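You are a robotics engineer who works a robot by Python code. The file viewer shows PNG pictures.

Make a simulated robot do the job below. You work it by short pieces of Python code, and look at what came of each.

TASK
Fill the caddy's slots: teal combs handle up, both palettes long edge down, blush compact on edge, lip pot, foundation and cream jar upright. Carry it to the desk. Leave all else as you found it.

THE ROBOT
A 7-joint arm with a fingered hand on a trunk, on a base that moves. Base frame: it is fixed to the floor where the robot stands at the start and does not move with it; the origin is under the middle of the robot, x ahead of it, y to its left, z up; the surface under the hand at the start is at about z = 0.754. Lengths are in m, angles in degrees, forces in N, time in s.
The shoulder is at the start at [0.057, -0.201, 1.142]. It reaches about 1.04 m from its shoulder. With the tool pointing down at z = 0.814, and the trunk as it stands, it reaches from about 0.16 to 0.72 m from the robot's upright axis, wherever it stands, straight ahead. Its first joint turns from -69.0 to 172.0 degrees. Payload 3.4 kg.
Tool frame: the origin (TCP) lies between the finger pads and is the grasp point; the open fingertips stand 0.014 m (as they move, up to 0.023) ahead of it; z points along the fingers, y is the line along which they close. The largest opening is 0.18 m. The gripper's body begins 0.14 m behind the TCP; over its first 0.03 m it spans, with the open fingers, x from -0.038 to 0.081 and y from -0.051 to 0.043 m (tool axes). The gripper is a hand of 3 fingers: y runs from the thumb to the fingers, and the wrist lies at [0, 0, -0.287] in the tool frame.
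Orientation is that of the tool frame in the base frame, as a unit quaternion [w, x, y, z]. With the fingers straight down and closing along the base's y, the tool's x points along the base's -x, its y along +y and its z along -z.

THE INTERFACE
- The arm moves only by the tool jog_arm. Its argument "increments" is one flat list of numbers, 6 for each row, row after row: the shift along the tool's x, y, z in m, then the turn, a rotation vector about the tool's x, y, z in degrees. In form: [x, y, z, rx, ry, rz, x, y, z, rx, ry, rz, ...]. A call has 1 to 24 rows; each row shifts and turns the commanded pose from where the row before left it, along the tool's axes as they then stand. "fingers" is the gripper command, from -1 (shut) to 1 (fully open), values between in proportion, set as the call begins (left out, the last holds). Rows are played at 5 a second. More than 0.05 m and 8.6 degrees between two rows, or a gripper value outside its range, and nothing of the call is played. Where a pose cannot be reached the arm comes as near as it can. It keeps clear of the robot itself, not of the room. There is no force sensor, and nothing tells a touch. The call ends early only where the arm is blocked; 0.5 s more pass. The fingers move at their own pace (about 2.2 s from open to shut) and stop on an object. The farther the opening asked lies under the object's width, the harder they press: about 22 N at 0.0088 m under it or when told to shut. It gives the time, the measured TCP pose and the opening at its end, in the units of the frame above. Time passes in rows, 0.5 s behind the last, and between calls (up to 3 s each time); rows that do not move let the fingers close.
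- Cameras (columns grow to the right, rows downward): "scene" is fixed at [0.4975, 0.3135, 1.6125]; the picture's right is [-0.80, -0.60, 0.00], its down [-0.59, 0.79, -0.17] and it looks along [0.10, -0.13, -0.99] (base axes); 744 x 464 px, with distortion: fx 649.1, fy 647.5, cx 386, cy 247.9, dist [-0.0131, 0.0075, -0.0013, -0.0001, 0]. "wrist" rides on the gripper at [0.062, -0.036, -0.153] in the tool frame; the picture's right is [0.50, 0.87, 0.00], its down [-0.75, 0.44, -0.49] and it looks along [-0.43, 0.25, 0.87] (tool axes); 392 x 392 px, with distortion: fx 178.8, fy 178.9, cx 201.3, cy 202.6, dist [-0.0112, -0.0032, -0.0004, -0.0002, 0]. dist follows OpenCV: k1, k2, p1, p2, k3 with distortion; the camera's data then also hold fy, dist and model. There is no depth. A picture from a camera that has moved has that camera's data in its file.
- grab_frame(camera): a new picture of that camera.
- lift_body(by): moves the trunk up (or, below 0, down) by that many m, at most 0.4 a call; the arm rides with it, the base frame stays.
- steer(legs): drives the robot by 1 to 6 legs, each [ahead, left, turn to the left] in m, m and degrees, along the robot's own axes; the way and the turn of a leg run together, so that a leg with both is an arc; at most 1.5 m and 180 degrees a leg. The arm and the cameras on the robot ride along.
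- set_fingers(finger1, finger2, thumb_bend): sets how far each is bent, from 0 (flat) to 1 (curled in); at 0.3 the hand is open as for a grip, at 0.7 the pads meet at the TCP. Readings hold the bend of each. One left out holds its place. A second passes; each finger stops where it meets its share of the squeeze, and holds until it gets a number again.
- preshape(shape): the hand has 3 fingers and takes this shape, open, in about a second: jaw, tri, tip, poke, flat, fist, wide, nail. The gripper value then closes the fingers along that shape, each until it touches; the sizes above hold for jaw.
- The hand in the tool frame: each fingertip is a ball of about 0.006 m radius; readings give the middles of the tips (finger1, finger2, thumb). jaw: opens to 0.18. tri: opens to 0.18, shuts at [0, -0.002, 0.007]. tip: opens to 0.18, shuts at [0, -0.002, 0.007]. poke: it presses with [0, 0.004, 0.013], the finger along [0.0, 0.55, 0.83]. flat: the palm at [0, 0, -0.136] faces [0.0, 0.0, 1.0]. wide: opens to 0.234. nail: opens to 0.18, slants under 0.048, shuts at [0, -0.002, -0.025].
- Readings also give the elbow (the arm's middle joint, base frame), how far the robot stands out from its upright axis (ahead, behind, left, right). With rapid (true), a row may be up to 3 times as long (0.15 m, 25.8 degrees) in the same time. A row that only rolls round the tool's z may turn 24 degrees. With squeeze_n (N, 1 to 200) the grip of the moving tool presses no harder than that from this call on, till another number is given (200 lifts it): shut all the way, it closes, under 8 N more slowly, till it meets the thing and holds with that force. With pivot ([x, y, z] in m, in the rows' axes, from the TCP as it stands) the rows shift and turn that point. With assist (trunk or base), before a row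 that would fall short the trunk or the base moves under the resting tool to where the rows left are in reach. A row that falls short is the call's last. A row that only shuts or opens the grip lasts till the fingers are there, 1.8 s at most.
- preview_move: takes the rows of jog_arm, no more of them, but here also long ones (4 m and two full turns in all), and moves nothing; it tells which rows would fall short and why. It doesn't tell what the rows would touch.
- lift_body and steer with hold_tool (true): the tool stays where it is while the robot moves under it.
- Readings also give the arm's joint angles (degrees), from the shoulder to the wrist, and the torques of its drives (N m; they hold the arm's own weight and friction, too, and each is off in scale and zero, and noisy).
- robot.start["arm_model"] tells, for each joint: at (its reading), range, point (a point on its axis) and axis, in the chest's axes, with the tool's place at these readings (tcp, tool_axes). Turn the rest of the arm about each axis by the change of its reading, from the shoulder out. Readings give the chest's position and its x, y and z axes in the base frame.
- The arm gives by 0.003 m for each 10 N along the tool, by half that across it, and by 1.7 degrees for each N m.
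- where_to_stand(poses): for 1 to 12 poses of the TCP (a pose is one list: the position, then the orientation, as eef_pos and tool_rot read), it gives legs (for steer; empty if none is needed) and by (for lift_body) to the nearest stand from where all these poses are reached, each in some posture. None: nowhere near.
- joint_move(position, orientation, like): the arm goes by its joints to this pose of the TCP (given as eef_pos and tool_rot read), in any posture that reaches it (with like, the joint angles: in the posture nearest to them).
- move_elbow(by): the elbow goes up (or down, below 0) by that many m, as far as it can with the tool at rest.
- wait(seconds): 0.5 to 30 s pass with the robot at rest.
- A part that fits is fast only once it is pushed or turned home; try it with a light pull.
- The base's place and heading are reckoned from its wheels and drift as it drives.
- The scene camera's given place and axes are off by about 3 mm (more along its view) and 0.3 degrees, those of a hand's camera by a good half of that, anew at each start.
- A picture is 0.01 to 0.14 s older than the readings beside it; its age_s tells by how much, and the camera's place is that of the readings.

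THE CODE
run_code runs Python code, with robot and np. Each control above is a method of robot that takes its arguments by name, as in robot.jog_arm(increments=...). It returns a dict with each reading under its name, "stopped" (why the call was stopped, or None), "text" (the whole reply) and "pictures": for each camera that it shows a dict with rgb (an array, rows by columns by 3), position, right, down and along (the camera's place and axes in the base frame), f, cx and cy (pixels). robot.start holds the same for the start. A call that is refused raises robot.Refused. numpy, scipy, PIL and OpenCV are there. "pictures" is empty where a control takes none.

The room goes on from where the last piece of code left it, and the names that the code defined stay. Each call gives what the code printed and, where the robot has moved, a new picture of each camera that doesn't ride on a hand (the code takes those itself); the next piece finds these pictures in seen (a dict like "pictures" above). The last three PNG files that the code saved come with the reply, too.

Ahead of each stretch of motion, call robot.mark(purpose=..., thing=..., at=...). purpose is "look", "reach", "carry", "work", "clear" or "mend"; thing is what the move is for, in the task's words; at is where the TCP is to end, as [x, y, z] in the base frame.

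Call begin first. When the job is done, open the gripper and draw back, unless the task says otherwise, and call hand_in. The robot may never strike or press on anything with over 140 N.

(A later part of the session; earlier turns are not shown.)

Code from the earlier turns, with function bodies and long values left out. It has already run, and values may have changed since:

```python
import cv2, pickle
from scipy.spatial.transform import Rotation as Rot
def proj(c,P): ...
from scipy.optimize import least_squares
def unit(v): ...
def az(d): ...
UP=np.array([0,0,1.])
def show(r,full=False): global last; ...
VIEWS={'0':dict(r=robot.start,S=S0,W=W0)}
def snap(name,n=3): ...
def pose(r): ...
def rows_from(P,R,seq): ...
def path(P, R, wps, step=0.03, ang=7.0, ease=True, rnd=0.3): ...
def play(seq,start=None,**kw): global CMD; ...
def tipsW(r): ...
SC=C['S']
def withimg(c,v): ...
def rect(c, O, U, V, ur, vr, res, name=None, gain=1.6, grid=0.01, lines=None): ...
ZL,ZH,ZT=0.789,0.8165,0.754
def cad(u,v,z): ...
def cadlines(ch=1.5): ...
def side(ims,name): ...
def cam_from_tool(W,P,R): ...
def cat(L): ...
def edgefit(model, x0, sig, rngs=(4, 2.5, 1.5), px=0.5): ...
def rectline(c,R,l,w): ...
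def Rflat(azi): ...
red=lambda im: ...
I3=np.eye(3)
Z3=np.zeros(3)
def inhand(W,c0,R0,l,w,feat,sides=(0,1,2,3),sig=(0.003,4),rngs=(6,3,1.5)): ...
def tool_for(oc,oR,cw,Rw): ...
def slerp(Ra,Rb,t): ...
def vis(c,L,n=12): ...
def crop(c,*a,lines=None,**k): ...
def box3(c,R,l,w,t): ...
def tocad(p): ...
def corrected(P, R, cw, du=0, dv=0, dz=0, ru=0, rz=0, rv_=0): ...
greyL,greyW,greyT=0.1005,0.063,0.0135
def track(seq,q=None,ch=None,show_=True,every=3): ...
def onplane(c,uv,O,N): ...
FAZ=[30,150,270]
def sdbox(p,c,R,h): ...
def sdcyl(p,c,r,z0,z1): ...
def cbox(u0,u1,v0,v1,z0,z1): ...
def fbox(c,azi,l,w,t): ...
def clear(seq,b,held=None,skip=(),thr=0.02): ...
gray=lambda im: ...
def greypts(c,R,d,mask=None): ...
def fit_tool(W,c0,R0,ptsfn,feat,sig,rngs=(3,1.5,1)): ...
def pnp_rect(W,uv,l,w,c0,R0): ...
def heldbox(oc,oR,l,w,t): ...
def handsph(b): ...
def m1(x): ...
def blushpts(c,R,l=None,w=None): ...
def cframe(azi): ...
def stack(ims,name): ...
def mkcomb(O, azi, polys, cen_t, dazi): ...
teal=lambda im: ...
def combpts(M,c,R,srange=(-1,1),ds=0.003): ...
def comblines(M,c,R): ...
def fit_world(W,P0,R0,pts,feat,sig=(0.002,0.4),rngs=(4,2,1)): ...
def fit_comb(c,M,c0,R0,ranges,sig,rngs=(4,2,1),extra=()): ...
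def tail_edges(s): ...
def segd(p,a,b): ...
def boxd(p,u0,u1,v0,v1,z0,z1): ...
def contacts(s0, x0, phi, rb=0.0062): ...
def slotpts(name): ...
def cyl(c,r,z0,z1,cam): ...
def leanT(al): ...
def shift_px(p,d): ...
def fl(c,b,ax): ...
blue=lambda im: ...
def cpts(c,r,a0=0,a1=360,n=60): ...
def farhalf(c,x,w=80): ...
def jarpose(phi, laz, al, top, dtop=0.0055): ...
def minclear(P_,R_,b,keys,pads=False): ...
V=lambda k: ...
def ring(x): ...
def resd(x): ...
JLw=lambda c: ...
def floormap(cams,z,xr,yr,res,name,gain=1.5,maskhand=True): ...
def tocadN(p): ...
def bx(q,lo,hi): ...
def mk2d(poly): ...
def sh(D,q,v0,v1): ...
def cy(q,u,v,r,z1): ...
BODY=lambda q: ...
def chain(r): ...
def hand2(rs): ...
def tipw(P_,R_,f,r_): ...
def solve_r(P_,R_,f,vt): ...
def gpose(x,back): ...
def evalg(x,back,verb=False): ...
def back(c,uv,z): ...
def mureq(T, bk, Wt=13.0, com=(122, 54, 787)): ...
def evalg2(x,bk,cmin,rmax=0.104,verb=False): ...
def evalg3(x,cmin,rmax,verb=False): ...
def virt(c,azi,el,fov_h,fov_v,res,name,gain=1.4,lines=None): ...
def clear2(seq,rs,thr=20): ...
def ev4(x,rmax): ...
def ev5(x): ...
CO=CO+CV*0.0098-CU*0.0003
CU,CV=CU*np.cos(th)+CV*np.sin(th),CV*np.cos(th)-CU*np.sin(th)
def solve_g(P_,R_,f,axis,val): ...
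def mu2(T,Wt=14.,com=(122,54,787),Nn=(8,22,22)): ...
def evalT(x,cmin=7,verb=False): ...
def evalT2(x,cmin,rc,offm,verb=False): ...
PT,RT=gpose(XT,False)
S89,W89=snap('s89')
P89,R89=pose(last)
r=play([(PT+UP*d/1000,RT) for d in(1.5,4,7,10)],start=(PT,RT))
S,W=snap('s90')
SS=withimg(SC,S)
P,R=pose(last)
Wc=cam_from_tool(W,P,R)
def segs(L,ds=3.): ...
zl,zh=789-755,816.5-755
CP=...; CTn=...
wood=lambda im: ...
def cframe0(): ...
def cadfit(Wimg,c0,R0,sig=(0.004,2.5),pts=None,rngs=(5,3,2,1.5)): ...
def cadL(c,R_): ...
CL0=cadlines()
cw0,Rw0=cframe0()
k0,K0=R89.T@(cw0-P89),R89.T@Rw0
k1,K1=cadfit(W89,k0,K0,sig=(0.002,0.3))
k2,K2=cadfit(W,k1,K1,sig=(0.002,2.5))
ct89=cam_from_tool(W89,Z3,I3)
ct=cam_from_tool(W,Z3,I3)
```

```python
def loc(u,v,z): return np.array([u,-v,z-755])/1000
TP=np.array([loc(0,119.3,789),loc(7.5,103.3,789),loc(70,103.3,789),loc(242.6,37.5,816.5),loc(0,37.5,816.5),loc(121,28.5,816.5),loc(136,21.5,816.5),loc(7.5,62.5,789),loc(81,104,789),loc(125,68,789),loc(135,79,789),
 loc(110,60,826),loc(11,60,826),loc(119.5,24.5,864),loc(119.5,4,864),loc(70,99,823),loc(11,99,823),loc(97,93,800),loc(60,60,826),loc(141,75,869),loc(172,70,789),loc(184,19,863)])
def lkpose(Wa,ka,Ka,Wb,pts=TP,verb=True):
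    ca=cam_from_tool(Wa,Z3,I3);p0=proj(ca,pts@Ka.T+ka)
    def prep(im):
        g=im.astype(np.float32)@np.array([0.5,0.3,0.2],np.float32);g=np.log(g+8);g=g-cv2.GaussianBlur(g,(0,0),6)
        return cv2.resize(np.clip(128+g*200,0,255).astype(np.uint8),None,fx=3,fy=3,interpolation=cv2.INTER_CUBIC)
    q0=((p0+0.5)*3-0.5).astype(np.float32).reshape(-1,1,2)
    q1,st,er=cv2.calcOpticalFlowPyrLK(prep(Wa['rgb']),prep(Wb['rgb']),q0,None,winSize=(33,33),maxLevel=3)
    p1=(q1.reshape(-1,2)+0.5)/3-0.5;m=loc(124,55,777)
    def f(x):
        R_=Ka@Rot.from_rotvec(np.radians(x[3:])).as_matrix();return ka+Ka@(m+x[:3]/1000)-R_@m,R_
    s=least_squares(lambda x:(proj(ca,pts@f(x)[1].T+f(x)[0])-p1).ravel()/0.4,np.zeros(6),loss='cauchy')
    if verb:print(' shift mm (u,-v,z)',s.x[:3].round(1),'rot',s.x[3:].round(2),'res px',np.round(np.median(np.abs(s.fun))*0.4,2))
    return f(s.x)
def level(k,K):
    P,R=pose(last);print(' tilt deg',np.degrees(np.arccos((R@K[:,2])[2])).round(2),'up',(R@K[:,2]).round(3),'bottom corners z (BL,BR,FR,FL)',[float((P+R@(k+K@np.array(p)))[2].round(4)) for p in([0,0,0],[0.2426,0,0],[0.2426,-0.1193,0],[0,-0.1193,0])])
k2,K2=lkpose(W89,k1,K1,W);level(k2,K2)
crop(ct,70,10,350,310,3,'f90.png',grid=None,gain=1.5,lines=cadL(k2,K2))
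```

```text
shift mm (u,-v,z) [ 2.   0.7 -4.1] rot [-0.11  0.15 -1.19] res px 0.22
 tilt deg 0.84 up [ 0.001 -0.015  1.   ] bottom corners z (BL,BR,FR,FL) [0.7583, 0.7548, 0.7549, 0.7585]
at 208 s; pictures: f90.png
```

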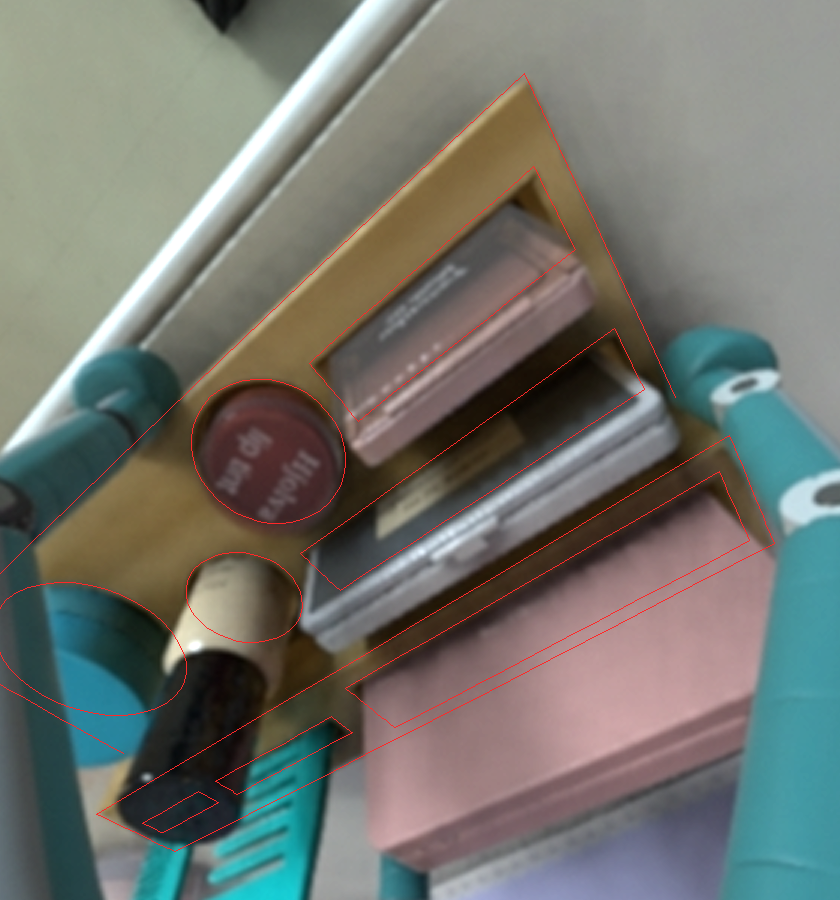

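```python
W90=W
r=play([(PT+UP*d/1000,RT) for d in(12,15,18)],start=(PT+UP*0.01,RT));print(r['joint torques'])
S,W=snap('s91');SS=withimg(SC,S);P,R=pose(last)
k3,K3=lkpose(W90,k2,K2,W);level(k3,K3)
print('tips in caddy',(((np.array(r['fingertips'])-k3)@K3)*1000).round(1))
rect(SS,CO+ZL*UP,CU,CV,(-0.04,0.27),(-0.05,0.15),0.00022,'r91s.png',lines=cadlines())
```

```text
t 209.0 pos [0.4794, 0.2005, 0.8031] q [0.054, 0.563, 0.825, 0.017] w 0.1289 stopped None
  joints [86.2, 50.0, -109.4, 113.4, 69.4, -69.4, 47.4] elbow [0.2196, -0.0507, 1.2128] base [-0.0745, 0.4254, -0.1]
  bend [0.34, 0.43, 0.33] tips [[0.0766, 0.0441, 0.0083], [-0.0557, 0.0369, 0.0093], [0.0003, -0.0788, 0.0107]]
  err mm [2.1 0.2 0.1] deg [ 0.32  0.29 -0.19] rows 3
[26.81, 0.8, 15.76, 1.06, -1.4, -0.13, -0.11]
 shift mm (u,-v,z) [  3.2   0.7 -12.5] rot [-0.14 -0.71 -1.39] res px 0.16
 tilt deg 0.26 up [ 0.004 -0.002  1.   ] bottom corners z (BL,BR,FR,FL) [0.7561, 0.7556, 0.7561, 0.7566]
tips in caddy [[  -4.   -40.8   37.1]
 [ 120.     5.1   45.2]
 [ 115.3 -122.3   29.1]]
at 209 s; pictures: scene, r91s.png
```

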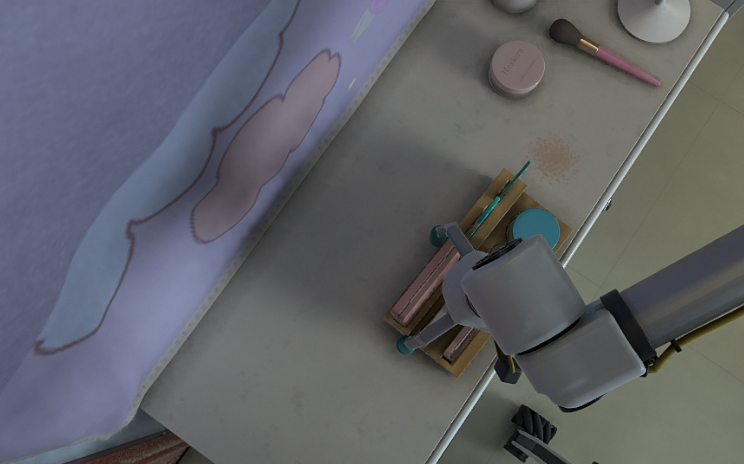

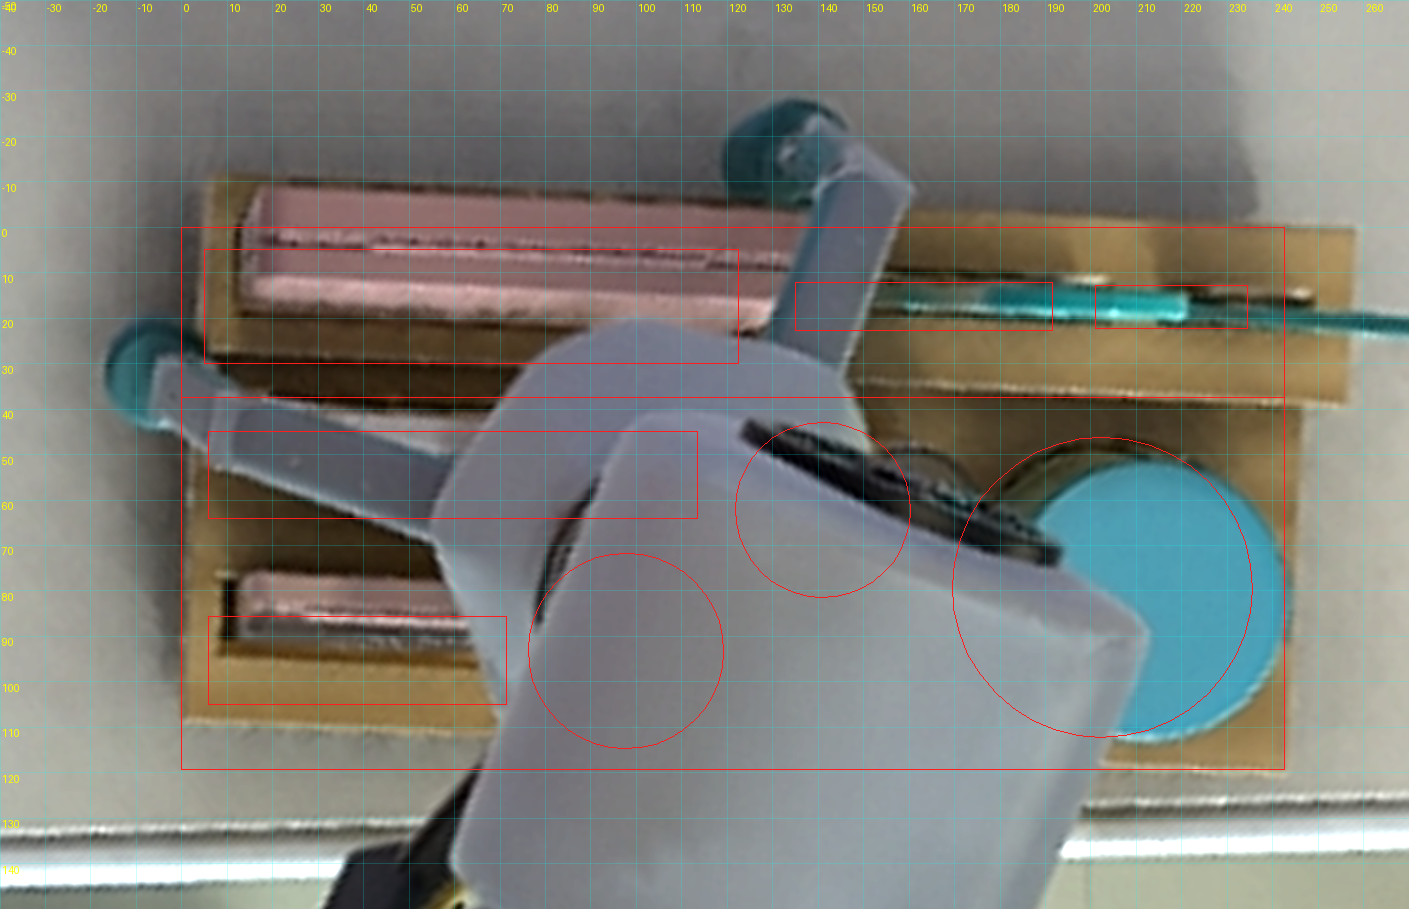

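```python
AM=robot.start['arm_model']
def jac(r,pt):
    q=np.radians(np.array(r['joint angles'])-np.array(AM['at']));Cp=np.array(r['chest position']);Cx=np.array(r['chest axes']).T
    Rr=np.eye(3);t=np.zeros(3);J=[]
    for i in range(7):
        p=Rr@np.array(AM['point'][i])+t;a=Rr@np.array(AM['axis'][i]);pw=Cp+Cx@p;aw=Cx@a
        J.append(np.r_[np.cross(aw,pt-pw),aw]);D=Rot.from_rotvec(a*q[i]).as_matrix();Rr=D@Rr;t=p+D@(t-p)
    return np.array(J),Cp+Cx@(Rr@np.array(AM['tcp'])+t)
def wrench(k,k0,pt=None):
    r=VIEWS[k]['r'] if isinstance(k,str) else k;r0=VIEWS[k0]['r'] if isinstance(k0,str) else k0
    pt=tipsW(r)[1:].mean(0) if pt is None else pt;J,tcp=jac(r,pt);d=np.array(r['joint torques'])-np.array(r0['joint torques'])
    sg=np.array([.6,.6,.5,.4,.08,.08,.06]);A=np.vstack([J/sg[:,None],np.c_[np.zeros((3,3)),np.eye(3)]/0.25])
    w=np.linalg.lstsq(A,np.r_[d/sg,0,0,0],rcond=None)[0];print(k if isinstance(k,str) else '','force by hand',w[:3].round(1),'torque',w[3:].round(2),'res',(d-J@w).round(2))
for k in('s88','s89','s90','s91'):wrench(k,'s87')
for k in('s79','s81','s82','s83'):wrench(k,'s78',pt=np.array([0.45,0.18,0.775]))
print('drag');wrench('s48','s47',pt=np.array([0.424,0.434,0.76]));wrench('s49','s50',pt=np.array([0.424,0.526,0.76]))
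print('foundation');wrench('s62','s60');print('jar');wrench('s70','s68');wrench('s72','s74')
```

```text
s88 force by hand [ 3.7  3.  -1.1] torque [ 0.06  0.16 -0.04] res [-0.07 -0.19  0.4  -0.36  0.03 -0.   -0.01]
s89 force by hand [ 2.5  0.7 -1.2] torque [ 0.16 -0.05 -0.15] res [ 0.12  0.58 -0.04  0.07  0.    0.02  0.01]
s90 force by hand [-0.9 -1.  12.1] torque [0.28 0.09 0.07] res [-0.41  0.92  0.75 -0.13  0.03  0.02 -0.02]
s91 force by hand [-0.6 -0.3  9.5] torque [0.2  0.12 0.11] res [-0.65  0.6   0.93 -0.21  0.02  0.   -0.02]
s79 force by hand [ 6.3 -0.3 -1.5] torque [0.2  0.07 0.  ] res [ 0.2   0.38  0.   -0.17  0.02  0.02 -0.01]
s81 force by hand [6.8 0.3 2.5] torque [ 0.43  0.28 -0.01] res [-0.3   0.4   0.7  -0.83  0.06  0.02 -0.03]
s82 force by hand [-6.5  0.   3. ] torque [ 0.05 -0.05 -0.07] res [ 0.39  0.25 -0.36  0.14  0.    0.01  0.  ]
s83 force by hand [-6.7  1.1  3.4] torque [-0.08 -0.11 -0.04] res [ 0.27  0.1  -0.33  0.33 -0.01  0.    0.01]
drag
s48 force by hand [ 0.1  1.8 -6.3] torque [-0.23 -0.04 -0.05] res [ 0.49 -0.78 -0.54 -0.19 -0.01 -0.02  0.01]
s49 force by hand [ 0.3  0.4 -8.2] torque [ 0.14 -0.07 -0.09] res [-0.02  0.75 -0.13  0.42 -0.    0.02  0.01]
foundation
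s62 force by hand [0.3 0.  0.8] torque [0.13 0.15 0.05] res [ 0.17 -0.35  0.4  -0.54  0.02 -0.01 -0.01]
jar
s70 force by hand [-0.8  0.7  3.9] torque [ 0.03  0.07 -0.02] res [-0.18 -0.38  0.37 -0.24  0.   -0.01 -0.  ]
s72 force by hand [ 1.3  0.3 -1.2] torque [-0.09 -0.07 -0.04] res [-0.49 -0.01  0.19  0.25 -0.02 -0.    0.01]
at 209 s; pictures: none, as the robot has not moved
```

```python
TRK=TP.copy();TP=np.array(AM['tcp'])
import linecache,re
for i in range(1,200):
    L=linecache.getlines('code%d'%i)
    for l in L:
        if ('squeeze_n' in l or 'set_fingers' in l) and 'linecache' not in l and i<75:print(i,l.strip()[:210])
for k,v in VIEWS.items():
    q=v['r']
    if q.get('shape')=='fingers':
        T=np.array(q['fingertips'])*1000;print(k,q['t'],q['gripper_width'],'r',[round(float(T[f]@az(FAZ[f])),1) for f in range(3)],'lat',[round(float(T[f]@az(FAZ[f]+90)),1) for f in range(3)],'z',T[:,2],'d02',np.linalg.norm(T[0]-T[2]).round(1))
print(greyL,greyW,greyT)
```

```text
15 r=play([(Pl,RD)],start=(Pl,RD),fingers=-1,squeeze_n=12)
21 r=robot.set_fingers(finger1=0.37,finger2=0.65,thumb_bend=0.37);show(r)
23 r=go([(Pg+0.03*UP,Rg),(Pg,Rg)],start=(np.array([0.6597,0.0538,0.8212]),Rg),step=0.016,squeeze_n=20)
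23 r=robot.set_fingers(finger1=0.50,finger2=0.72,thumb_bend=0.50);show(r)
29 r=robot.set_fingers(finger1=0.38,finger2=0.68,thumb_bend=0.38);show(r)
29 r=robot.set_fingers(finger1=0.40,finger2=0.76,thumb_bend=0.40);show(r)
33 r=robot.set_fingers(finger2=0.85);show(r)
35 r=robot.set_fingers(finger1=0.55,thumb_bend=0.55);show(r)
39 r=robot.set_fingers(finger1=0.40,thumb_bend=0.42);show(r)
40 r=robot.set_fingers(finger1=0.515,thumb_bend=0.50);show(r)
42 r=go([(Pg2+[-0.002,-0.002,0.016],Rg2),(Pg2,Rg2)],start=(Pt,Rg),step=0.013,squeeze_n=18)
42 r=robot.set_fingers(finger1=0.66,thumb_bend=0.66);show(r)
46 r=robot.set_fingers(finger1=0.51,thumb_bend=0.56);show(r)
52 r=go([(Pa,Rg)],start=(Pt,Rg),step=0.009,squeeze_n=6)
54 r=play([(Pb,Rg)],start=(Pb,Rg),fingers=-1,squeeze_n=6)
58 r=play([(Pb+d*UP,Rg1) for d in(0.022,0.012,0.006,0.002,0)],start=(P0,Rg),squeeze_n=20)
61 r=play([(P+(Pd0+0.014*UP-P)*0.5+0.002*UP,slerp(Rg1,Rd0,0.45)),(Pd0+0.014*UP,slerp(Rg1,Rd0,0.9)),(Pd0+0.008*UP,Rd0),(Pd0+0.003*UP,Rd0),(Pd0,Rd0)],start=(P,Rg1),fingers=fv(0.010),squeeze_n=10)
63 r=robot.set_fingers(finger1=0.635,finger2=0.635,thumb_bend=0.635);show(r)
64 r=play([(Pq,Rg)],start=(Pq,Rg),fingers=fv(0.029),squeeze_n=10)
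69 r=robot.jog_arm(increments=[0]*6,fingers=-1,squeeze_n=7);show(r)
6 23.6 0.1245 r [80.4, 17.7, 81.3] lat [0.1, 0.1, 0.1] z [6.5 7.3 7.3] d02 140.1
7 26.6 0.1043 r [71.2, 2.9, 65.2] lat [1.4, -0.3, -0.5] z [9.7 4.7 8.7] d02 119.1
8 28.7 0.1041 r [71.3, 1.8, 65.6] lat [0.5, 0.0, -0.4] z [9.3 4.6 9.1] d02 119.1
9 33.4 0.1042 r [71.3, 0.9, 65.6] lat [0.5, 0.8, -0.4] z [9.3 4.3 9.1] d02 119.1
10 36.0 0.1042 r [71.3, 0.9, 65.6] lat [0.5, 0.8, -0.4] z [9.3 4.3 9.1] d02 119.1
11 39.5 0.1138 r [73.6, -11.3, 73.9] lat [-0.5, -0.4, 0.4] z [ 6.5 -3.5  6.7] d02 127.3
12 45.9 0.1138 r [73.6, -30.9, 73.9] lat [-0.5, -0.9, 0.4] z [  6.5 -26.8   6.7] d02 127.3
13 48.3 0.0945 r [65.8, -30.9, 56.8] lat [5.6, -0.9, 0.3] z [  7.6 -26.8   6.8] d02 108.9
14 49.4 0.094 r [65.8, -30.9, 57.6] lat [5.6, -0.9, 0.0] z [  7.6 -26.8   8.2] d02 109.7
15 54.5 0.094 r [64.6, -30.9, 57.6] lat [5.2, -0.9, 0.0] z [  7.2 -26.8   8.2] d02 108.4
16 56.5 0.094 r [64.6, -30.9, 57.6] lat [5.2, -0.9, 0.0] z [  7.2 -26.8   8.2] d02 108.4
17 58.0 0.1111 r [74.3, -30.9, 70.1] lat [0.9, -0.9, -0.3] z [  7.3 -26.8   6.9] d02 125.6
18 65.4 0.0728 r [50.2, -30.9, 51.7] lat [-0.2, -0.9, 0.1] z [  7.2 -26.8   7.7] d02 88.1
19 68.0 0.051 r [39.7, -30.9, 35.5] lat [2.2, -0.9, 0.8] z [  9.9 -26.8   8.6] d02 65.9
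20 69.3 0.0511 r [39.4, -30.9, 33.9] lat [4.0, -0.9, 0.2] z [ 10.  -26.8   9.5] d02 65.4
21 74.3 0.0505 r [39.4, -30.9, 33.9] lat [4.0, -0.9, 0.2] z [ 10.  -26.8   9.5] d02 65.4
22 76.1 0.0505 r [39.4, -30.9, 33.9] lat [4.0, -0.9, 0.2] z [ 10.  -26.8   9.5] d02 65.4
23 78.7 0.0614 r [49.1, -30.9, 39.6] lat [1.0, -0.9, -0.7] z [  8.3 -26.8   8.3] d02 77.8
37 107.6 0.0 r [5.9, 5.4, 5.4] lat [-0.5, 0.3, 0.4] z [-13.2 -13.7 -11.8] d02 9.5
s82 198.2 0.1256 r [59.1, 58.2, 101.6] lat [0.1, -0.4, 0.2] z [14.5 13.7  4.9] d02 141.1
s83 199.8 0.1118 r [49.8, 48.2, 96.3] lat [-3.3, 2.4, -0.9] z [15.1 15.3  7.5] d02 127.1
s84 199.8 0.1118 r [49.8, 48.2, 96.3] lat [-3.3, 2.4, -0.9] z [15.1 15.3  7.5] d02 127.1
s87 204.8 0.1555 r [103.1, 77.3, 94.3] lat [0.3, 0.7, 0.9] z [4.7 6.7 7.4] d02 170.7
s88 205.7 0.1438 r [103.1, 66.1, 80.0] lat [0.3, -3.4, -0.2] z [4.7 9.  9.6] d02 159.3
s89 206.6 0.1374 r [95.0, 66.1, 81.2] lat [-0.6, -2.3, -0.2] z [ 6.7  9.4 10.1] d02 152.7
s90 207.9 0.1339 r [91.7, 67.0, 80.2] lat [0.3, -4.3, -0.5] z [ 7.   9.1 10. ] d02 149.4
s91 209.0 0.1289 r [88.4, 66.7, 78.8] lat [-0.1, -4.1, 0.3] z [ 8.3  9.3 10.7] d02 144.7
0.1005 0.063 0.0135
at 209 s; pictures: none, as the robot has not moved
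```

```python
S,W=snap('s92')
from PIL import Image
Image.fromarray(S['rgb']).resize((1488,928),Image.LANCZOS).save('S.png')
Image.fromarray(W['rgb']).resize((1176,1176),Image.LANCZOS).save('W.png')
import inspect
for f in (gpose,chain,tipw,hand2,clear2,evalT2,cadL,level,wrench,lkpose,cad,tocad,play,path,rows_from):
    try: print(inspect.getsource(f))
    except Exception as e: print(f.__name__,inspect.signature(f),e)
print(last)
```

```text
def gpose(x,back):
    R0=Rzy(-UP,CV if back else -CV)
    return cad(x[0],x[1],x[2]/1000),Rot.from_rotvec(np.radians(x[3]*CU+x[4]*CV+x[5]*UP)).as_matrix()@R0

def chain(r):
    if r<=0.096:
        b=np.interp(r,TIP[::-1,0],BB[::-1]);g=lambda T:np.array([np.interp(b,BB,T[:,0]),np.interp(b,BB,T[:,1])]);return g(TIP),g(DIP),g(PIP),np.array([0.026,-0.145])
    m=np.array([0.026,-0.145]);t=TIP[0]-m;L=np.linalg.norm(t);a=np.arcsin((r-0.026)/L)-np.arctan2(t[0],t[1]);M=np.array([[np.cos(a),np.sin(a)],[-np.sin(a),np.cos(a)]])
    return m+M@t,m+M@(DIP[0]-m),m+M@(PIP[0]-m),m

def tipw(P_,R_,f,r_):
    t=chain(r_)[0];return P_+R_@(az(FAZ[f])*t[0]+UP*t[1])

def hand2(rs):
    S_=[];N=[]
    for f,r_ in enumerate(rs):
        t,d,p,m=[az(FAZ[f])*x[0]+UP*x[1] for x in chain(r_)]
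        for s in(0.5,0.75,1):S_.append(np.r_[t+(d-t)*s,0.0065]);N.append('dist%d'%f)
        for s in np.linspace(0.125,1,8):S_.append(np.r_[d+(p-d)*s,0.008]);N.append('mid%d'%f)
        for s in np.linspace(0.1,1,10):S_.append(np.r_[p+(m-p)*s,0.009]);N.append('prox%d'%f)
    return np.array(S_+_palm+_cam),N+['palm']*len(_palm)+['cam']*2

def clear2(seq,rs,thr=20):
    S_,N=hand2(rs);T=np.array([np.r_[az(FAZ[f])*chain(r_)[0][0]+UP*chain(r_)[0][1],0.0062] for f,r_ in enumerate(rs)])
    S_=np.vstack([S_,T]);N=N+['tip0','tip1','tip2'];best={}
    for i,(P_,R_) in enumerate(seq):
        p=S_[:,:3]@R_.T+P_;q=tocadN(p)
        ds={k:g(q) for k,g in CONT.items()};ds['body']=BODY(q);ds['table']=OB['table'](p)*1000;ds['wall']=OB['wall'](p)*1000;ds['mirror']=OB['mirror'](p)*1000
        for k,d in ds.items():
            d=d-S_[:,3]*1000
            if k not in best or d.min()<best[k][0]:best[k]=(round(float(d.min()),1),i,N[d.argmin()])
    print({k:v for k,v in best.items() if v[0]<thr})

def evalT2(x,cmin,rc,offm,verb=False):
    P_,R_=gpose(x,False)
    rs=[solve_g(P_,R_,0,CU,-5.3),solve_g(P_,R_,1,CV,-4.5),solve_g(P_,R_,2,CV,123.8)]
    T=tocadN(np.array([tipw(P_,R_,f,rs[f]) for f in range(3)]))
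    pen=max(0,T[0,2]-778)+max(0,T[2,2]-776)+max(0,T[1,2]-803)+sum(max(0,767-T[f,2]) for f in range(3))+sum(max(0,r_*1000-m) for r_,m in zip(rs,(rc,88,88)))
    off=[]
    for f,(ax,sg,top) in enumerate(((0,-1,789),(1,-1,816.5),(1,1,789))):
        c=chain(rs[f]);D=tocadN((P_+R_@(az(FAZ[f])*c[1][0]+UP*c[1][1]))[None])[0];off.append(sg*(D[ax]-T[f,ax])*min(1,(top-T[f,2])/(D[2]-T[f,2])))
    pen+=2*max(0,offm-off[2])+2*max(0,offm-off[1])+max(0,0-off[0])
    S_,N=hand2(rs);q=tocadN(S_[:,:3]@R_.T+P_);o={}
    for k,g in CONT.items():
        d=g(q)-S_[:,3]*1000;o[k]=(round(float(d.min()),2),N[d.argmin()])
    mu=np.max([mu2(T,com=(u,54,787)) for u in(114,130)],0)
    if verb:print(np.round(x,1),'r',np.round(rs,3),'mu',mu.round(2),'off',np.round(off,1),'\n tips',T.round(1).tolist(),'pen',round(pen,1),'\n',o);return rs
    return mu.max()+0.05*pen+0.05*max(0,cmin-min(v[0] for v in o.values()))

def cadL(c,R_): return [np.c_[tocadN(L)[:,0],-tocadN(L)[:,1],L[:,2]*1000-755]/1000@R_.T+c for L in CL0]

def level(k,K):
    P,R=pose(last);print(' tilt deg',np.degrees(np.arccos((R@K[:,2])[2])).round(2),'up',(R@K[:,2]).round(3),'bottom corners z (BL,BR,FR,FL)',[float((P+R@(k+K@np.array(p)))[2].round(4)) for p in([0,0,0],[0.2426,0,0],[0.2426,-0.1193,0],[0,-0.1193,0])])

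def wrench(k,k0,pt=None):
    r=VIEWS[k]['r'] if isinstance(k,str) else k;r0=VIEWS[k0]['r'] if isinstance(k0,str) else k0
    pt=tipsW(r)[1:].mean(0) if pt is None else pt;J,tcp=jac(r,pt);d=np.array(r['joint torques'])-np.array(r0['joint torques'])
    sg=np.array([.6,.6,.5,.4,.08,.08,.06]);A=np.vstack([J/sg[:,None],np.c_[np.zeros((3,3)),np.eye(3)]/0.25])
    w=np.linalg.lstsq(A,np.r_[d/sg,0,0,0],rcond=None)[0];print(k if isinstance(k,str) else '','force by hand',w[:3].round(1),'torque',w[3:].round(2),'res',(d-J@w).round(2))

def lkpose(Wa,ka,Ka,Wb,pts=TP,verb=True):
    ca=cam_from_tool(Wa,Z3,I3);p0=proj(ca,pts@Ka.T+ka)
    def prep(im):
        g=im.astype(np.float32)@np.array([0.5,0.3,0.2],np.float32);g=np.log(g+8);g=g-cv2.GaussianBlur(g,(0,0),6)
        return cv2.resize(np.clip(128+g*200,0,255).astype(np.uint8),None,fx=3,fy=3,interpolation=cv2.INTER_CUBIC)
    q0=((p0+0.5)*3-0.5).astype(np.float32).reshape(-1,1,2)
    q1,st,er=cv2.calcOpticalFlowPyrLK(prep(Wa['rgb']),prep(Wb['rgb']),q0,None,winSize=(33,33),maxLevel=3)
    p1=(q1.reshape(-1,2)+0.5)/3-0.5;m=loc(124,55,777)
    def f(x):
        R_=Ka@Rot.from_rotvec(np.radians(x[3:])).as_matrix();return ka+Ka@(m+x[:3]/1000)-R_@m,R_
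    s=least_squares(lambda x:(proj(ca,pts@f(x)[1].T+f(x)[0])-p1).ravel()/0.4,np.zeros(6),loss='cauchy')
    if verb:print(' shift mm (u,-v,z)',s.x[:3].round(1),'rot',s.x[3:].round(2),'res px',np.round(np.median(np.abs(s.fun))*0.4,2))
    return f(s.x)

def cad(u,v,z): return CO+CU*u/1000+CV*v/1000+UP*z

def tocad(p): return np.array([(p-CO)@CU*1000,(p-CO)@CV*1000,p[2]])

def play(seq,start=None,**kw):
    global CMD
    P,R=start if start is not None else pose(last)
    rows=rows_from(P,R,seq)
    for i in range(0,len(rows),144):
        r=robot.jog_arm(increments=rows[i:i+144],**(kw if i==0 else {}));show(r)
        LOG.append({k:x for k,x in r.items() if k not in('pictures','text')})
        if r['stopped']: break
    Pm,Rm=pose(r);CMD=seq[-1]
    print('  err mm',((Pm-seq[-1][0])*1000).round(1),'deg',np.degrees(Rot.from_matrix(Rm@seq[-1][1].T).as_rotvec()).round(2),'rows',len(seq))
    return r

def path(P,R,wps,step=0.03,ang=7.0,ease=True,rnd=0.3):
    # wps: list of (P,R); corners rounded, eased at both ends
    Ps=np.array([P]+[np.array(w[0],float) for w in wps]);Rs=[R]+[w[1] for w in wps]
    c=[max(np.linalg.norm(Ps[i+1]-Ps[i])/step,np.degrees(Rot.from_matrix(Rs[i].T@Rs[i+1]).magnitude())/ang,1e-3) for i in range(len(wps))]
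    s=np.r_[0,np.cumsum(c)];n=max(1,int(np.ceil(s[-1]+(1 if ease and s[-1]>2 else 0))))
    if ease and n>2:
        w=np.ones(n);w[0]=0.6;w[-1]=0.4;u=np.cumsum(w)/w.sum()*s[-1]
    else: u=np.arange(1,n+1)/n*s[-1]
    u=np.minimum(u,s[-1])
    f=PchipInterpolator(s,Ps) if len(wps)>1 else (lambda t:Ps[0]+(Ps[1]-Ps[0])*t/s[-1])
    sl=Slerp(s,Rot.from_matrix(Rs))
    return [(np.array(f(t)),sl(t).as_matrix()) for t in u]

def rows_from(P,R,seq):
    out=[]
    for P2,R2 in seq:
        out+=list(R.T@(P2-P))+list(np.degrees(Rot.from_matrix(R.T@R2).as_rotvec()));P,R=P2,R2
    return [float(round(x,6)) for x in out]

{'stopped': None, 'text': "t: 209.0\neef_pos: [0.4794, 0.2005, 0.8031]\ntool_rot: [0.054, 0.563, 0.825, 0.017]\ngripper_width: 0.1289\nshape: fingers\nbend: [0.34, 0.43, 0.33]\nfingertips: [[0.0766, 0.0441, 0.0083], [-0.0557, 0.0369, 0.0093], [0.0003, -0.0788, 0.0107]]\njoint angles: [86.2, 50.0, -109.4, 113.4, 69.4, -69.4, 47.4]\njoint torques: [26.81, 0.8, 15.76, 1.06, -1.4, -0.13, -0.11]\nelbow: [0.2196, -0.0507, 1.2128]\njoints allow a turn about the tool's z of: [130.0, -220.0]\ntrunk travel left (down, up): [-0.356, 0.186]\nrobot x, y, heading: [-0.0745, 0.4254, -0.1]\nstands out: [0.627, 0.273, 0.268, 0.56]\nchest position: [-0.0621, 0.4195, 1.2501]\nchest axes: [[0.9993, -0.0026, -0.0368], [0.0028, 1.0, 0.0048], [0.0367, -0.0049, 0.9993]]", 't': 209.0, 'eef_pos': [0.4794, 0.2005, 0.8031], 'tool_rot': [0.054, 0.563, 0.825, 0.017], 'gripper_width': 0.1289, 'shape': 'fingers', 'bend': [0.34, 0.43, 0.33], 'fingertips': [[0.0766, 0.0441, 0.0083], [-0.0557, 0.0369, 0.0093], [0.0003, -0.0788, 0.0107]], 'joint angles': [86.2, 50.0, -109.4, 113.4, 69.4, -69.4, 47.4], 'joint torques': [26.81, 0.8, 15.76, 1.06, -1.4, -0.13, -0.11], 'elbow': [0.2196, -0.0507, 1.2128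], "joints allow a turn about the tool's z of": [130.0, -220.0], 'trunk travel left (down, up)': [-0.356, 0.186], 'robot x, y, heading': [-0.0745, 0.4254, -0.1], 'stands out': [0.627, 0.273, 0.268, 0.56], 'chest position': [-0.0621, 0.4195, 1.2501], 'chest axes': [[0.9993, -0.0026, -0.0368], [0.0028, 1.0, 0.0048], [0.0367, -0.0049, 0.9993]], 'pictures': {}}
at 209 s; pictures: S.png, W.png
```

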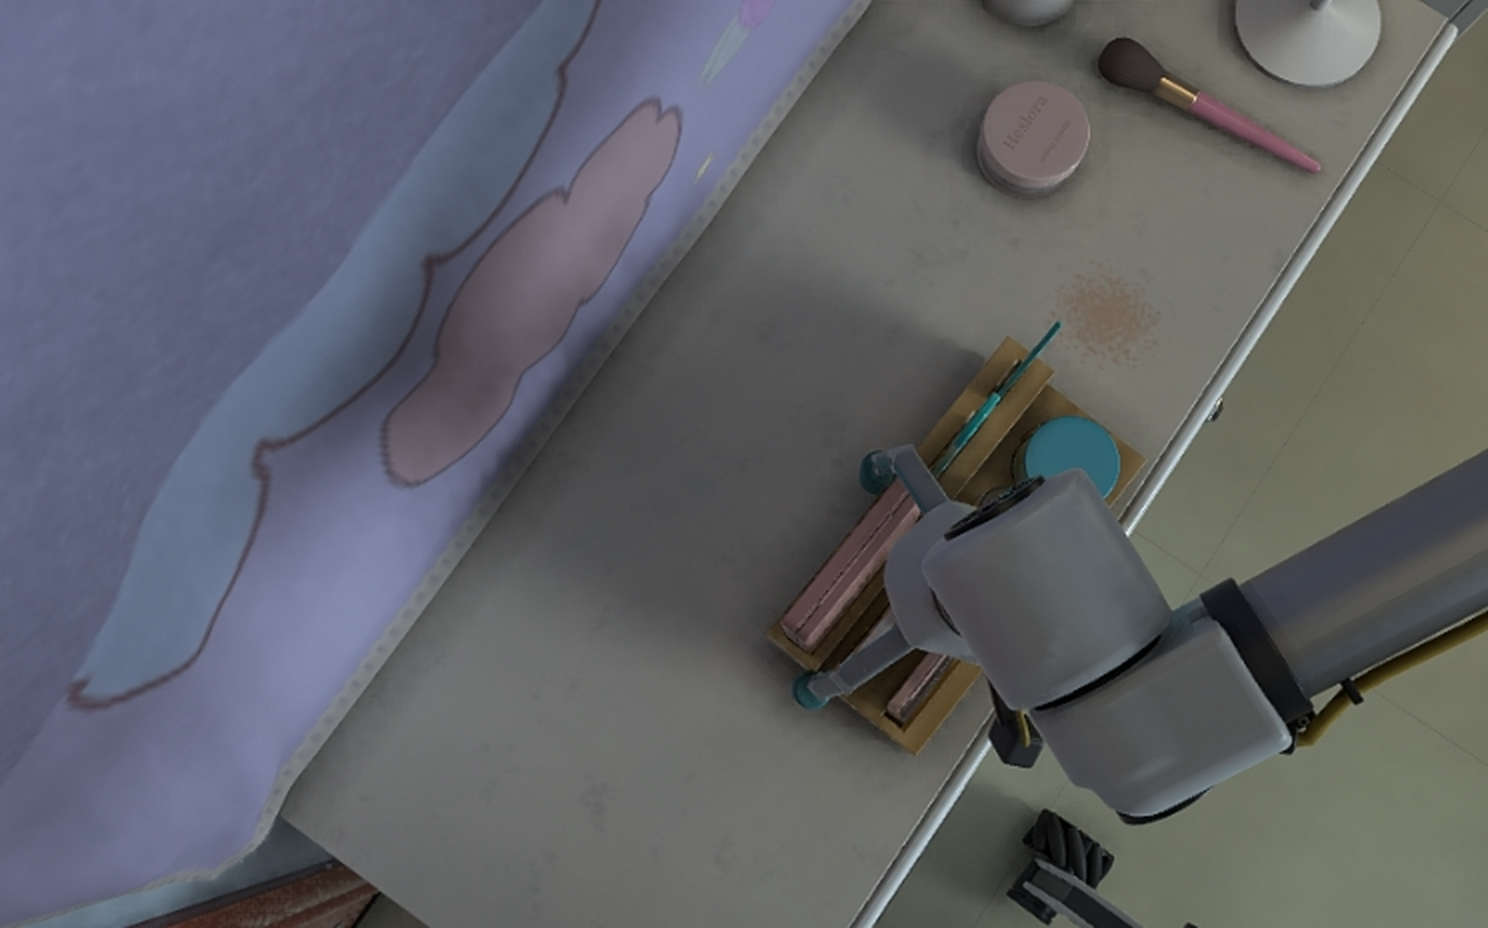

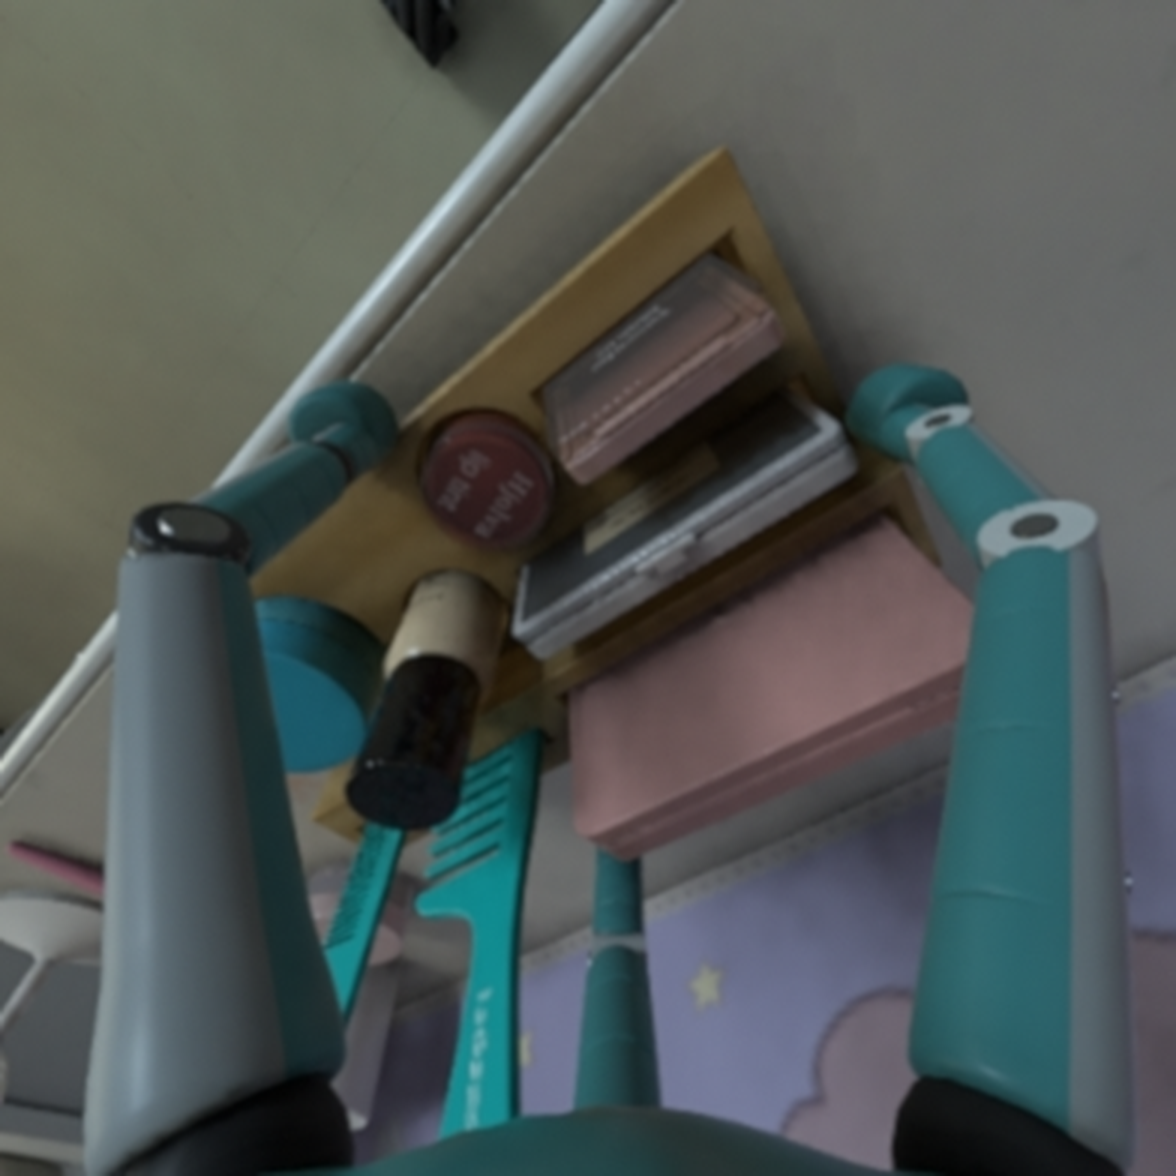

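```python
print(FAZ, list(VIEWS.keys()))
def fin(r):
    T=np.array(r['fingertips'])*1000;o=[]
    for f in range(3):
        a=az(FAZ[f]);l=np.cross(UP,a);o.append('r%6.1f l%5.1f z%5.1f'%(T[f]@a,T[f]@l,T[f,2]))
    return ' | '.join(o)
for k,v in VIEWS.items():
    r=v.get('r')
    if r and 'fingertips' in r: print(k,'t%6.1f'%r['t'],r['shape'][:5].ljust(5),r['bend'],'w%.4f'%r['gripper_width'],fin(r))
```

```text
.5
22 t  76.1 finge [0.55, 0.85, 0.6] w0.0505 r  39.4 l  4.0 z 10.0 | r -30.9 l -0.9 z-26.8 | r  33.9 l  0.2 z  9.5
23 t  78.7 finge [0.51, 0.85, 0.56] w0.0614 r  49.1 l  1.0 z  8.3 | r -30.9 l -0.9 z-26.8 | r  39.6 l -0.7 z  8.3
24 t  82.3 nail  [0.7, 0.7, 0.48] w0.0278 r  19.2 l -0.9 z-24.5 | r  19.5 l -0.0 z-25.0 | r  19.2 l  0.3 z-24.7
25 t  86.8 nail  [0.69, 0.69, 0.48] w0.0307 r  22.3 l  0.4 z-25.3 | r  20.7 l -0.3 z-25.0 | r  21.0 l  0.3 z-24.8
26 t  88.0 nail  [0.69, 0.69, 0.48] w0.0307 r  22.3 l  0.4 z-25.3 | r  20.7 l -0.3 z-25.0 | r  21.0 l  0.3 z-24.8
27 t  89.0 nail  [0.69, 0.69, 0.48] w0.0307 r  22.3 l  0.4 z-25.3 | r  20.7 l -0.3 z-25.0 | r  21.5 l -0.1 z-26.3
28 t  89.9 nail  [0.72, 0.72, 0.48] w0.0124 r  12.6 l  0.5 z-23.7 | r  11.5 l -0.4 z-25.4 | r  10.7 l  0.0 z-24.8
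29 t  91.3 nail  [0.75, 0.74, 0.48] w0.0015 r   5.0 l -0.3 z-25.1 | r   7.4 l  0.4 z-24.7 | r   8.0 l  0.1 z-25.0
30 t  94.7 nail  [0.64, 0.64, 0.48] w0.0460 r  29.2 l -1.3 z-24.7 | r  28.6 l -0.5 z-25.8 | r  29.6 l  0.3 z-25.3
31 t  95.9 nail  [0.64, 0.64, 0.48] w0.0472 r  29.1 l -0.6 z-25.2 | r  29.1 l  0.8 z-25.2 | r  29.6 l  0.3 z-25.3
32 t  96.7 nail  [0.68, 0.69, 0.48] w0.0336 r  22.1 l  0.3 z-25.6 | r  21.5 l -0.8 z-24.4 | r  24.2 l  0.8 z-25.2
33 t  98.2 nail  [0.75, 0.73, 0.48] w0.0188 r   6.2 l -1.3 z-29.0 | r  10.5 l  0.4 z-29.2 | r  15.3 l -0.4 z-28.7
34 t 100.1 nail  [0.73, 0.73, 0.48] w0.0102 r  11.9 l -0.2 z-24.1 | r  11.7 l -0.3 z-25.2 | r  10.7 l -0.2 z-24.7
35 t 102.1 nail  [0.73, 0.73, 0.48] w0.0103 r  11.9 l -0.2 z-24.1 | r  11.7 l -0.3 z-25.2 | r  10.7 l -0.2 z-24.7
36 t 104.1 nail  [0.73, 0.73, 0.48] w0.0100 r  11.9 l -0.2 z-24.1 | r  11.7 l -0.3 z-25.2 | r  10.7 l -0.2 z-24.7
37 t 107.6 finge [0.73, 0.73, 0.57] w0.0000 r   5.9 l -0.5 z-13.2 | r   5.4 l  0.3 z-13.7 | r   5.4 l  0.4 z-11.8
38 t 111.2 jaw   [0.64, 0.64, 0.64] w0.0286 r  19.7 l  0.1 z  7.3 | r  20.7 l -0.2 z  6.7 | r  20.8 l  0.3 z  6.9
s39 t 111.2 jaw   [0.64, 0.64, 0.64] w0.0286 r  19.7 l  0.1 z  7.3 | r  20.7 l -0.2 z  6.7 | r  20.8 l  0.3 z  6.9
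s40 t 112.6 jaw   [0.64, 0.64, 0.64] w0.0290 r  20.4 l -0.2 z  6.6 | r  20.7 l -0.2 z  6.7 | r  20.8 l  0.3 z  6.9
s41 t 114.1 jaw   [0.7, 0.69, 0.68] w0.0057 r   6.5 l  1.5 z  7.2 | r   7.8 l -2.4 z  7.5 | r   9.7 l -0.2 z  7.4
s42 t 115.9 jaw   [0.7, 0.7, 0.68] w0.0064 r   6.2 l  1.3 z  6.2 | r   7.3 l -0.5 z  5.9 | r  11.6 l  0.0 z  6.7
s43 t 121.2 jaw   [0.7, 0.7, 0.68] w0.0059 r   5.3 l  1.3 z  5.6 | r   5.7 l -0.2 z  6.7 | r   9.3 l  0.3 z  7.1
s44 t 122.1 jaw   [0.7, 0.7, 0.68] w0.0059 r   5.3 l  1.3 z  5.6 | r   5.7 l -0.2 z  6.7 | r   9.3 l  0.3 z  7.1
s45 t 124.3 jaw   [0.7, 0.7, 0.68] w0.0059 r   5.3 l  1.3 z  5.6 | r   5.7 l -0.2 z  6.7 | r   9.3 l  0.3 z  7.1
s46 t 126.8 jaw   [0.63, 0.63, 0.63] w0.0322 r  22.4 l -0.7 z  6.6 | r  22.8 l  0.3 z  8.6 | r  23.1 l -0.6 z  8.2
s47 t 131.0 jaw   [0.7, 0.7, 0.7] w0.0000 r   5.4 l  1.0 z  6.9 | r   6.8 l -1.4 z  6.9 | r   4.1 l  0.4 z  7.2
s48 t 131.8 jaw   [0.7, 0.7, 0.7] w0.0000 r   5.4 l  1.0 z  6.9 | r   6.4 l -0.3 z  7.5 | r   4.1 l  0.4 z  7.2
s49 t 133.9 jaw   [0.7, 0.7, 0.7] w0.0000 r   5.4 l  1.0 z  6.9 | r   6.1 l -0.6 z  7.0 | r   3.2 l -0.2 z  7.3
s50 t 136.9 jaw   [0.59, 0.58, 0.58] w0.0527 r  33.3 l -0.7 z  7.4 | r  32.2 l  0.2 z  7.9 | r  32.2 l -0.1 z  6.7
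s51 t 137.9 jaw   [0.59, 0.59, 0.59] w0.0498 r  30.9 l  0.3 z  6.6 | r  30.9 l -1.0 z  7.1 | r  31.1 l -0.3 z  6.4
s52 t 139.2 jaw   [0.64, 0.65, 0.61] w0.0330 r  21.0 l  1.2 z  8.3 | r  18.2 l -0.9 z  7.6 | r  28.5 l -0.2 z  6.5
s53 t 140.9 jaw   [0.67, 0.68, 0.61] w0.0304 r  12.9 l -0.3 z  5.8 | r  11.3 l -1.7 z  5.8 | r  27.2 l  0.9 z  6.5
s54 t 140.9 jaw   [0.67, 0.68, 0.61] w0.0304 r  12.9 l -0.3 z  5.8 | r  11.3 l -1.7 z  5.8 | r  27.2 l  0.9 z  6.5
s55 t 145.9 jaw   [0.67, 0.69, 0.6] w0.0304 r  13.2 l -0.5 z  5.7 | r  10.0 l  0.5 z  5.8 | r  27.2 l -0.4 z  6.9
s56 t 147.1 jaw   [0.67, 0.69, 0.6] w0.0304 r  13.2 l -0.5 z  5.7 | r  10.0 l  0.5 z  5.8 | r  27.2 l -0.4 z  6.9
s57 t 149.5 jaw   [0.67, 0.69, 0.6] w0.0299 r  13.2 l -0.5 z  5.7 | r  10.0 l  0.5 z  5.8 | r  27.2 l -0.4 z  6.9
s58 t 152.6 jaw   [0.58, 0.59, 0.58] w0.0524 r  32.0 l  0.1 z  7.3 | r  32.9 l -0.4 z  7.4 | r  33.6 l  0.2 z  6.8
s59 t 157.1 jaw   [0.58, 0.59, 0.58] w0.0527 r  32.0 l  0.1 z  7.3 | r  32.9 l -0.4 z  7.4 | r  33.6 l  0.2 z  6.8
s60 t 158.8 jaw   [0.61, 0.6, 0.6] w0.0432 r  27.7 l  0.5 z  6.9 | r  27.9 l -0.6 z  7.4 | r  27.6 l -0.4 z  6.7
s61 t 160.2 jaw   [0.64, 0.65, 0.64] w0.0258 r  19.0 l -0.5 z  7.5 | r  17.2 l  0.9 z  6.9 | r  17.5 l  0.1 z  7.7
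s62 t 161.5 jaw   [0.64, 0.65, 0.64] w0.0254 r  18.8 l  0.4 z  6.2 | r  17.3 l -0.1 z  7.3 | r  17.2 l -0.3 z  6.0
s63 t 164.7 jaw   [0.64, 0.65, 0.64] w0.0255 r  19.1 l  0.7 z  7.0 | r  15.8 l -0.4 z  7.0 | r  17.2 l -0.3 z  6.0
s64 t 166.1 jaw   [0.64, 0.65, 0.64] w0.0255 r  18.7 l  0.3 z  7.0 | r  17.1 l -0.5 z  6.8 | r  17.2 l -0.3 z  6.0
s65 t 167.8 jaw   [0.64, 0.65, 0.64] w0.0259 r  18.7 l  0.3 z  7.0 | r  17.1 l -0.5 z  6.8 | r  17.2 l -0.3 z  6.0
s66 t 170.2 jaw   [0.61, 0.61, 0.61] w0.0406 r  27.0 l  0.2 z  7.2 | r  25.8 l  0.0 z  8.1 | r  26.8 l -0.4 z  7.0
s67 t 172.6 jaw   [0.53, 0.53, 0.53] w0.0775 r  44.7 l -0.4 z  6.4 | r  44.6 l -0.4 z  8.1 | r  45.5 l  0.2 z  7.2
s68 t 173.8 jaw   [0.53, 0.53, 0.53] w0.0775 r  44.7 l -0.4 z  6.4 | r  44.6 l -0.4 z  8.1 | r  45.5 l  0.2 z  7.2
s69 t 174.6 jaw   [0.56, 0.56, 0.57] w0.0586 r  36.7 l -0.1 z  7.0 | r  36.6 l  0.4 z  8.4 | r  36.5 l  0.1 z  6.9
s70 t 176.0 jaw   [0.58, 0.57, 0.58] w0.0558 r  35.1 l -0.3 z  7.4 | r  34.6 l  0.8 z  6.3 | r  32.2 l  0.0 z  6.1
s71 t 178.2 jaw   [0.57, 0.58, 0.58] w0.0563 r  34.8 l -1.6 z  7.3 | r  33.8 l  0.1 z  6.8 | r  32.2 l  0.0 z  6.1
s72 t 179.1 jaw   [0.58, 0.58, 0.58] w0.0557 r  34.2 l -0.6 z  6.6 | r  33.8 l  0.1 z  6.8 | r  31.9 l  0.3 z  6.8
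s73 t 180.5 jaw   [0.58, 0.58, 0.57] w0.0562 r  34.2 l -0.6 z  6.6 | r  34.3 l  1.3 z  7.2 | r  31.9 l  0.3 z  6.8
s74 t 182.9 jaw   [0.55, 0.55, 0.54] w0.0682 r  40.1 l -0.9 z  7.5 | r  40.0 l -0.3 z  7.2 | r  39.7 l -0.4 z  7.7
s75 t 187.1 wide  [0.11, 0.11, 0.31] w0.2333 r 123.9 l  0.3 z -9.1 | r 124.4 l -0.8 z -9.9 | r 124.0 l  0.1 z -8.9
s76 t 191.0 wide  [0.16, 0.17, 0.33] w0.2174 r 116.1 l  0.4 z -4.8 | r 115.6 l -0.6 z -4.6 | r 115.5 l -0.6 z -6.3
s77 t 192.5 wide  [0.16, 0.17, 0.33] w0.2174 r 116.1 l  0.4 z -4.8 | r 115.6 l -0.6 z -4.6 | r 115.5 l -0.6 z -6.3
s78 t 193.7 wide  [0.16, 0.17, 0.33] w0.2174 r 116.1 l  0.4 z -4.8 | r 115.6 l -0.6 z -4.6 | r 115.5 l -0.6 z -6.3
s79 t 195.9 wide  [0.3, 0.3, 0.3] w0.1804 r  96.1 l  0.5 z  7.2 | r  95.5 l -0.0 z  7.0 | r  98.1 l  0.5 z  6.1
s81 t 196.8 wide  [0.3, 0.3, 0.3] w0.1789 r  96.1 l  0.5 z  7.2 | r  95.5 l -0.0 z  7.0 | r  95.1 l -0.2 z  8.1
s82 t 198.2 finge [0.46, 0.46, 0.28] w0.1256 r  59.1 l  0.1 z 14.5 | r  58.2 l -0.4 z 13.7 | r 101.6 l  0.2 z  4.9
s83 t 199.8 finge [0.5, 0.51, 0.3] w0.1118 r  49.8 l -3.3 z 15.1 | r  48.2 l  2.4 z 15.3 | r  96.3 l -0.9 z  7.5
s84 t 199.8 finge [0.5, 0.51, 0.3] w0.1118 r  49.8 l -3.3 z 15.1 | r  48.2 l  2.4 z 15.3 | r  96.3 l -0.9 z  7.5
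s85 t 200.7 wide  [0.45, 0.46, 0.31] w0.1826 r  61.1 l -3.0 z 16.2 | r  60.5 l  1.2 z 15.9 | r 102.0 l  0.3 z  4.3
s86 t 200.7 wide  [0.45, 0.46, 0.31] w0.1826 r  61.1 l -3.0 z 16.2 | r  60.5 l  1.2 z 15.9 | r 102.0 l  0.3 z  4.3
s87 t 204.8 finge [0.26, 0.39, 0.31] w0.1555 r 103.1 l  0.3 z  4.7 | r  77.3 l  0.7 z  6.7 | r  94.3 l  0.9 z  7.4
s88 t 205.7 finge [0.26, 0.44, 0.33] w0.1438 r 103.1 l  0.3 z  4.7 | r  66.1 l -3.4 z  9.0 | r  80.0 l -0.2 z  9.6
s89 t 206.6 finge [0.31, 0.44, 0.33] w0.1374 r  95.0 l -0.6 z  6.7 | r  66.1 l -2.3 z  9.4 | r  81.2 l -0.2 z 10.1
s90 t 207.9 finge [0.32, 0.43, 0.33] w0.1339 r  91.7 l  0.3 z  7.0 | r  67.0 l -4.3 z  9.1 | r  80.2 l -0.5 z 10.0
s91 t 209.0 finge [0.34, 0.43, 0.33] w0.1289 r  88.4 l -0.1 z  8.3 | r  66.7 l -4.1 z  9.3 | r  78.8 l  0.3 z 10.7
s92 t 209.0 finge [0.34, 0.43, 0.33] w0.1289 r  88.4 l -0.1 z  8.3 | r  66.7 l -4.1 z  9.3 | r  78.8 l  0.3 z 10.7
at 209 s; pictures: none, as the robot has not moved
```

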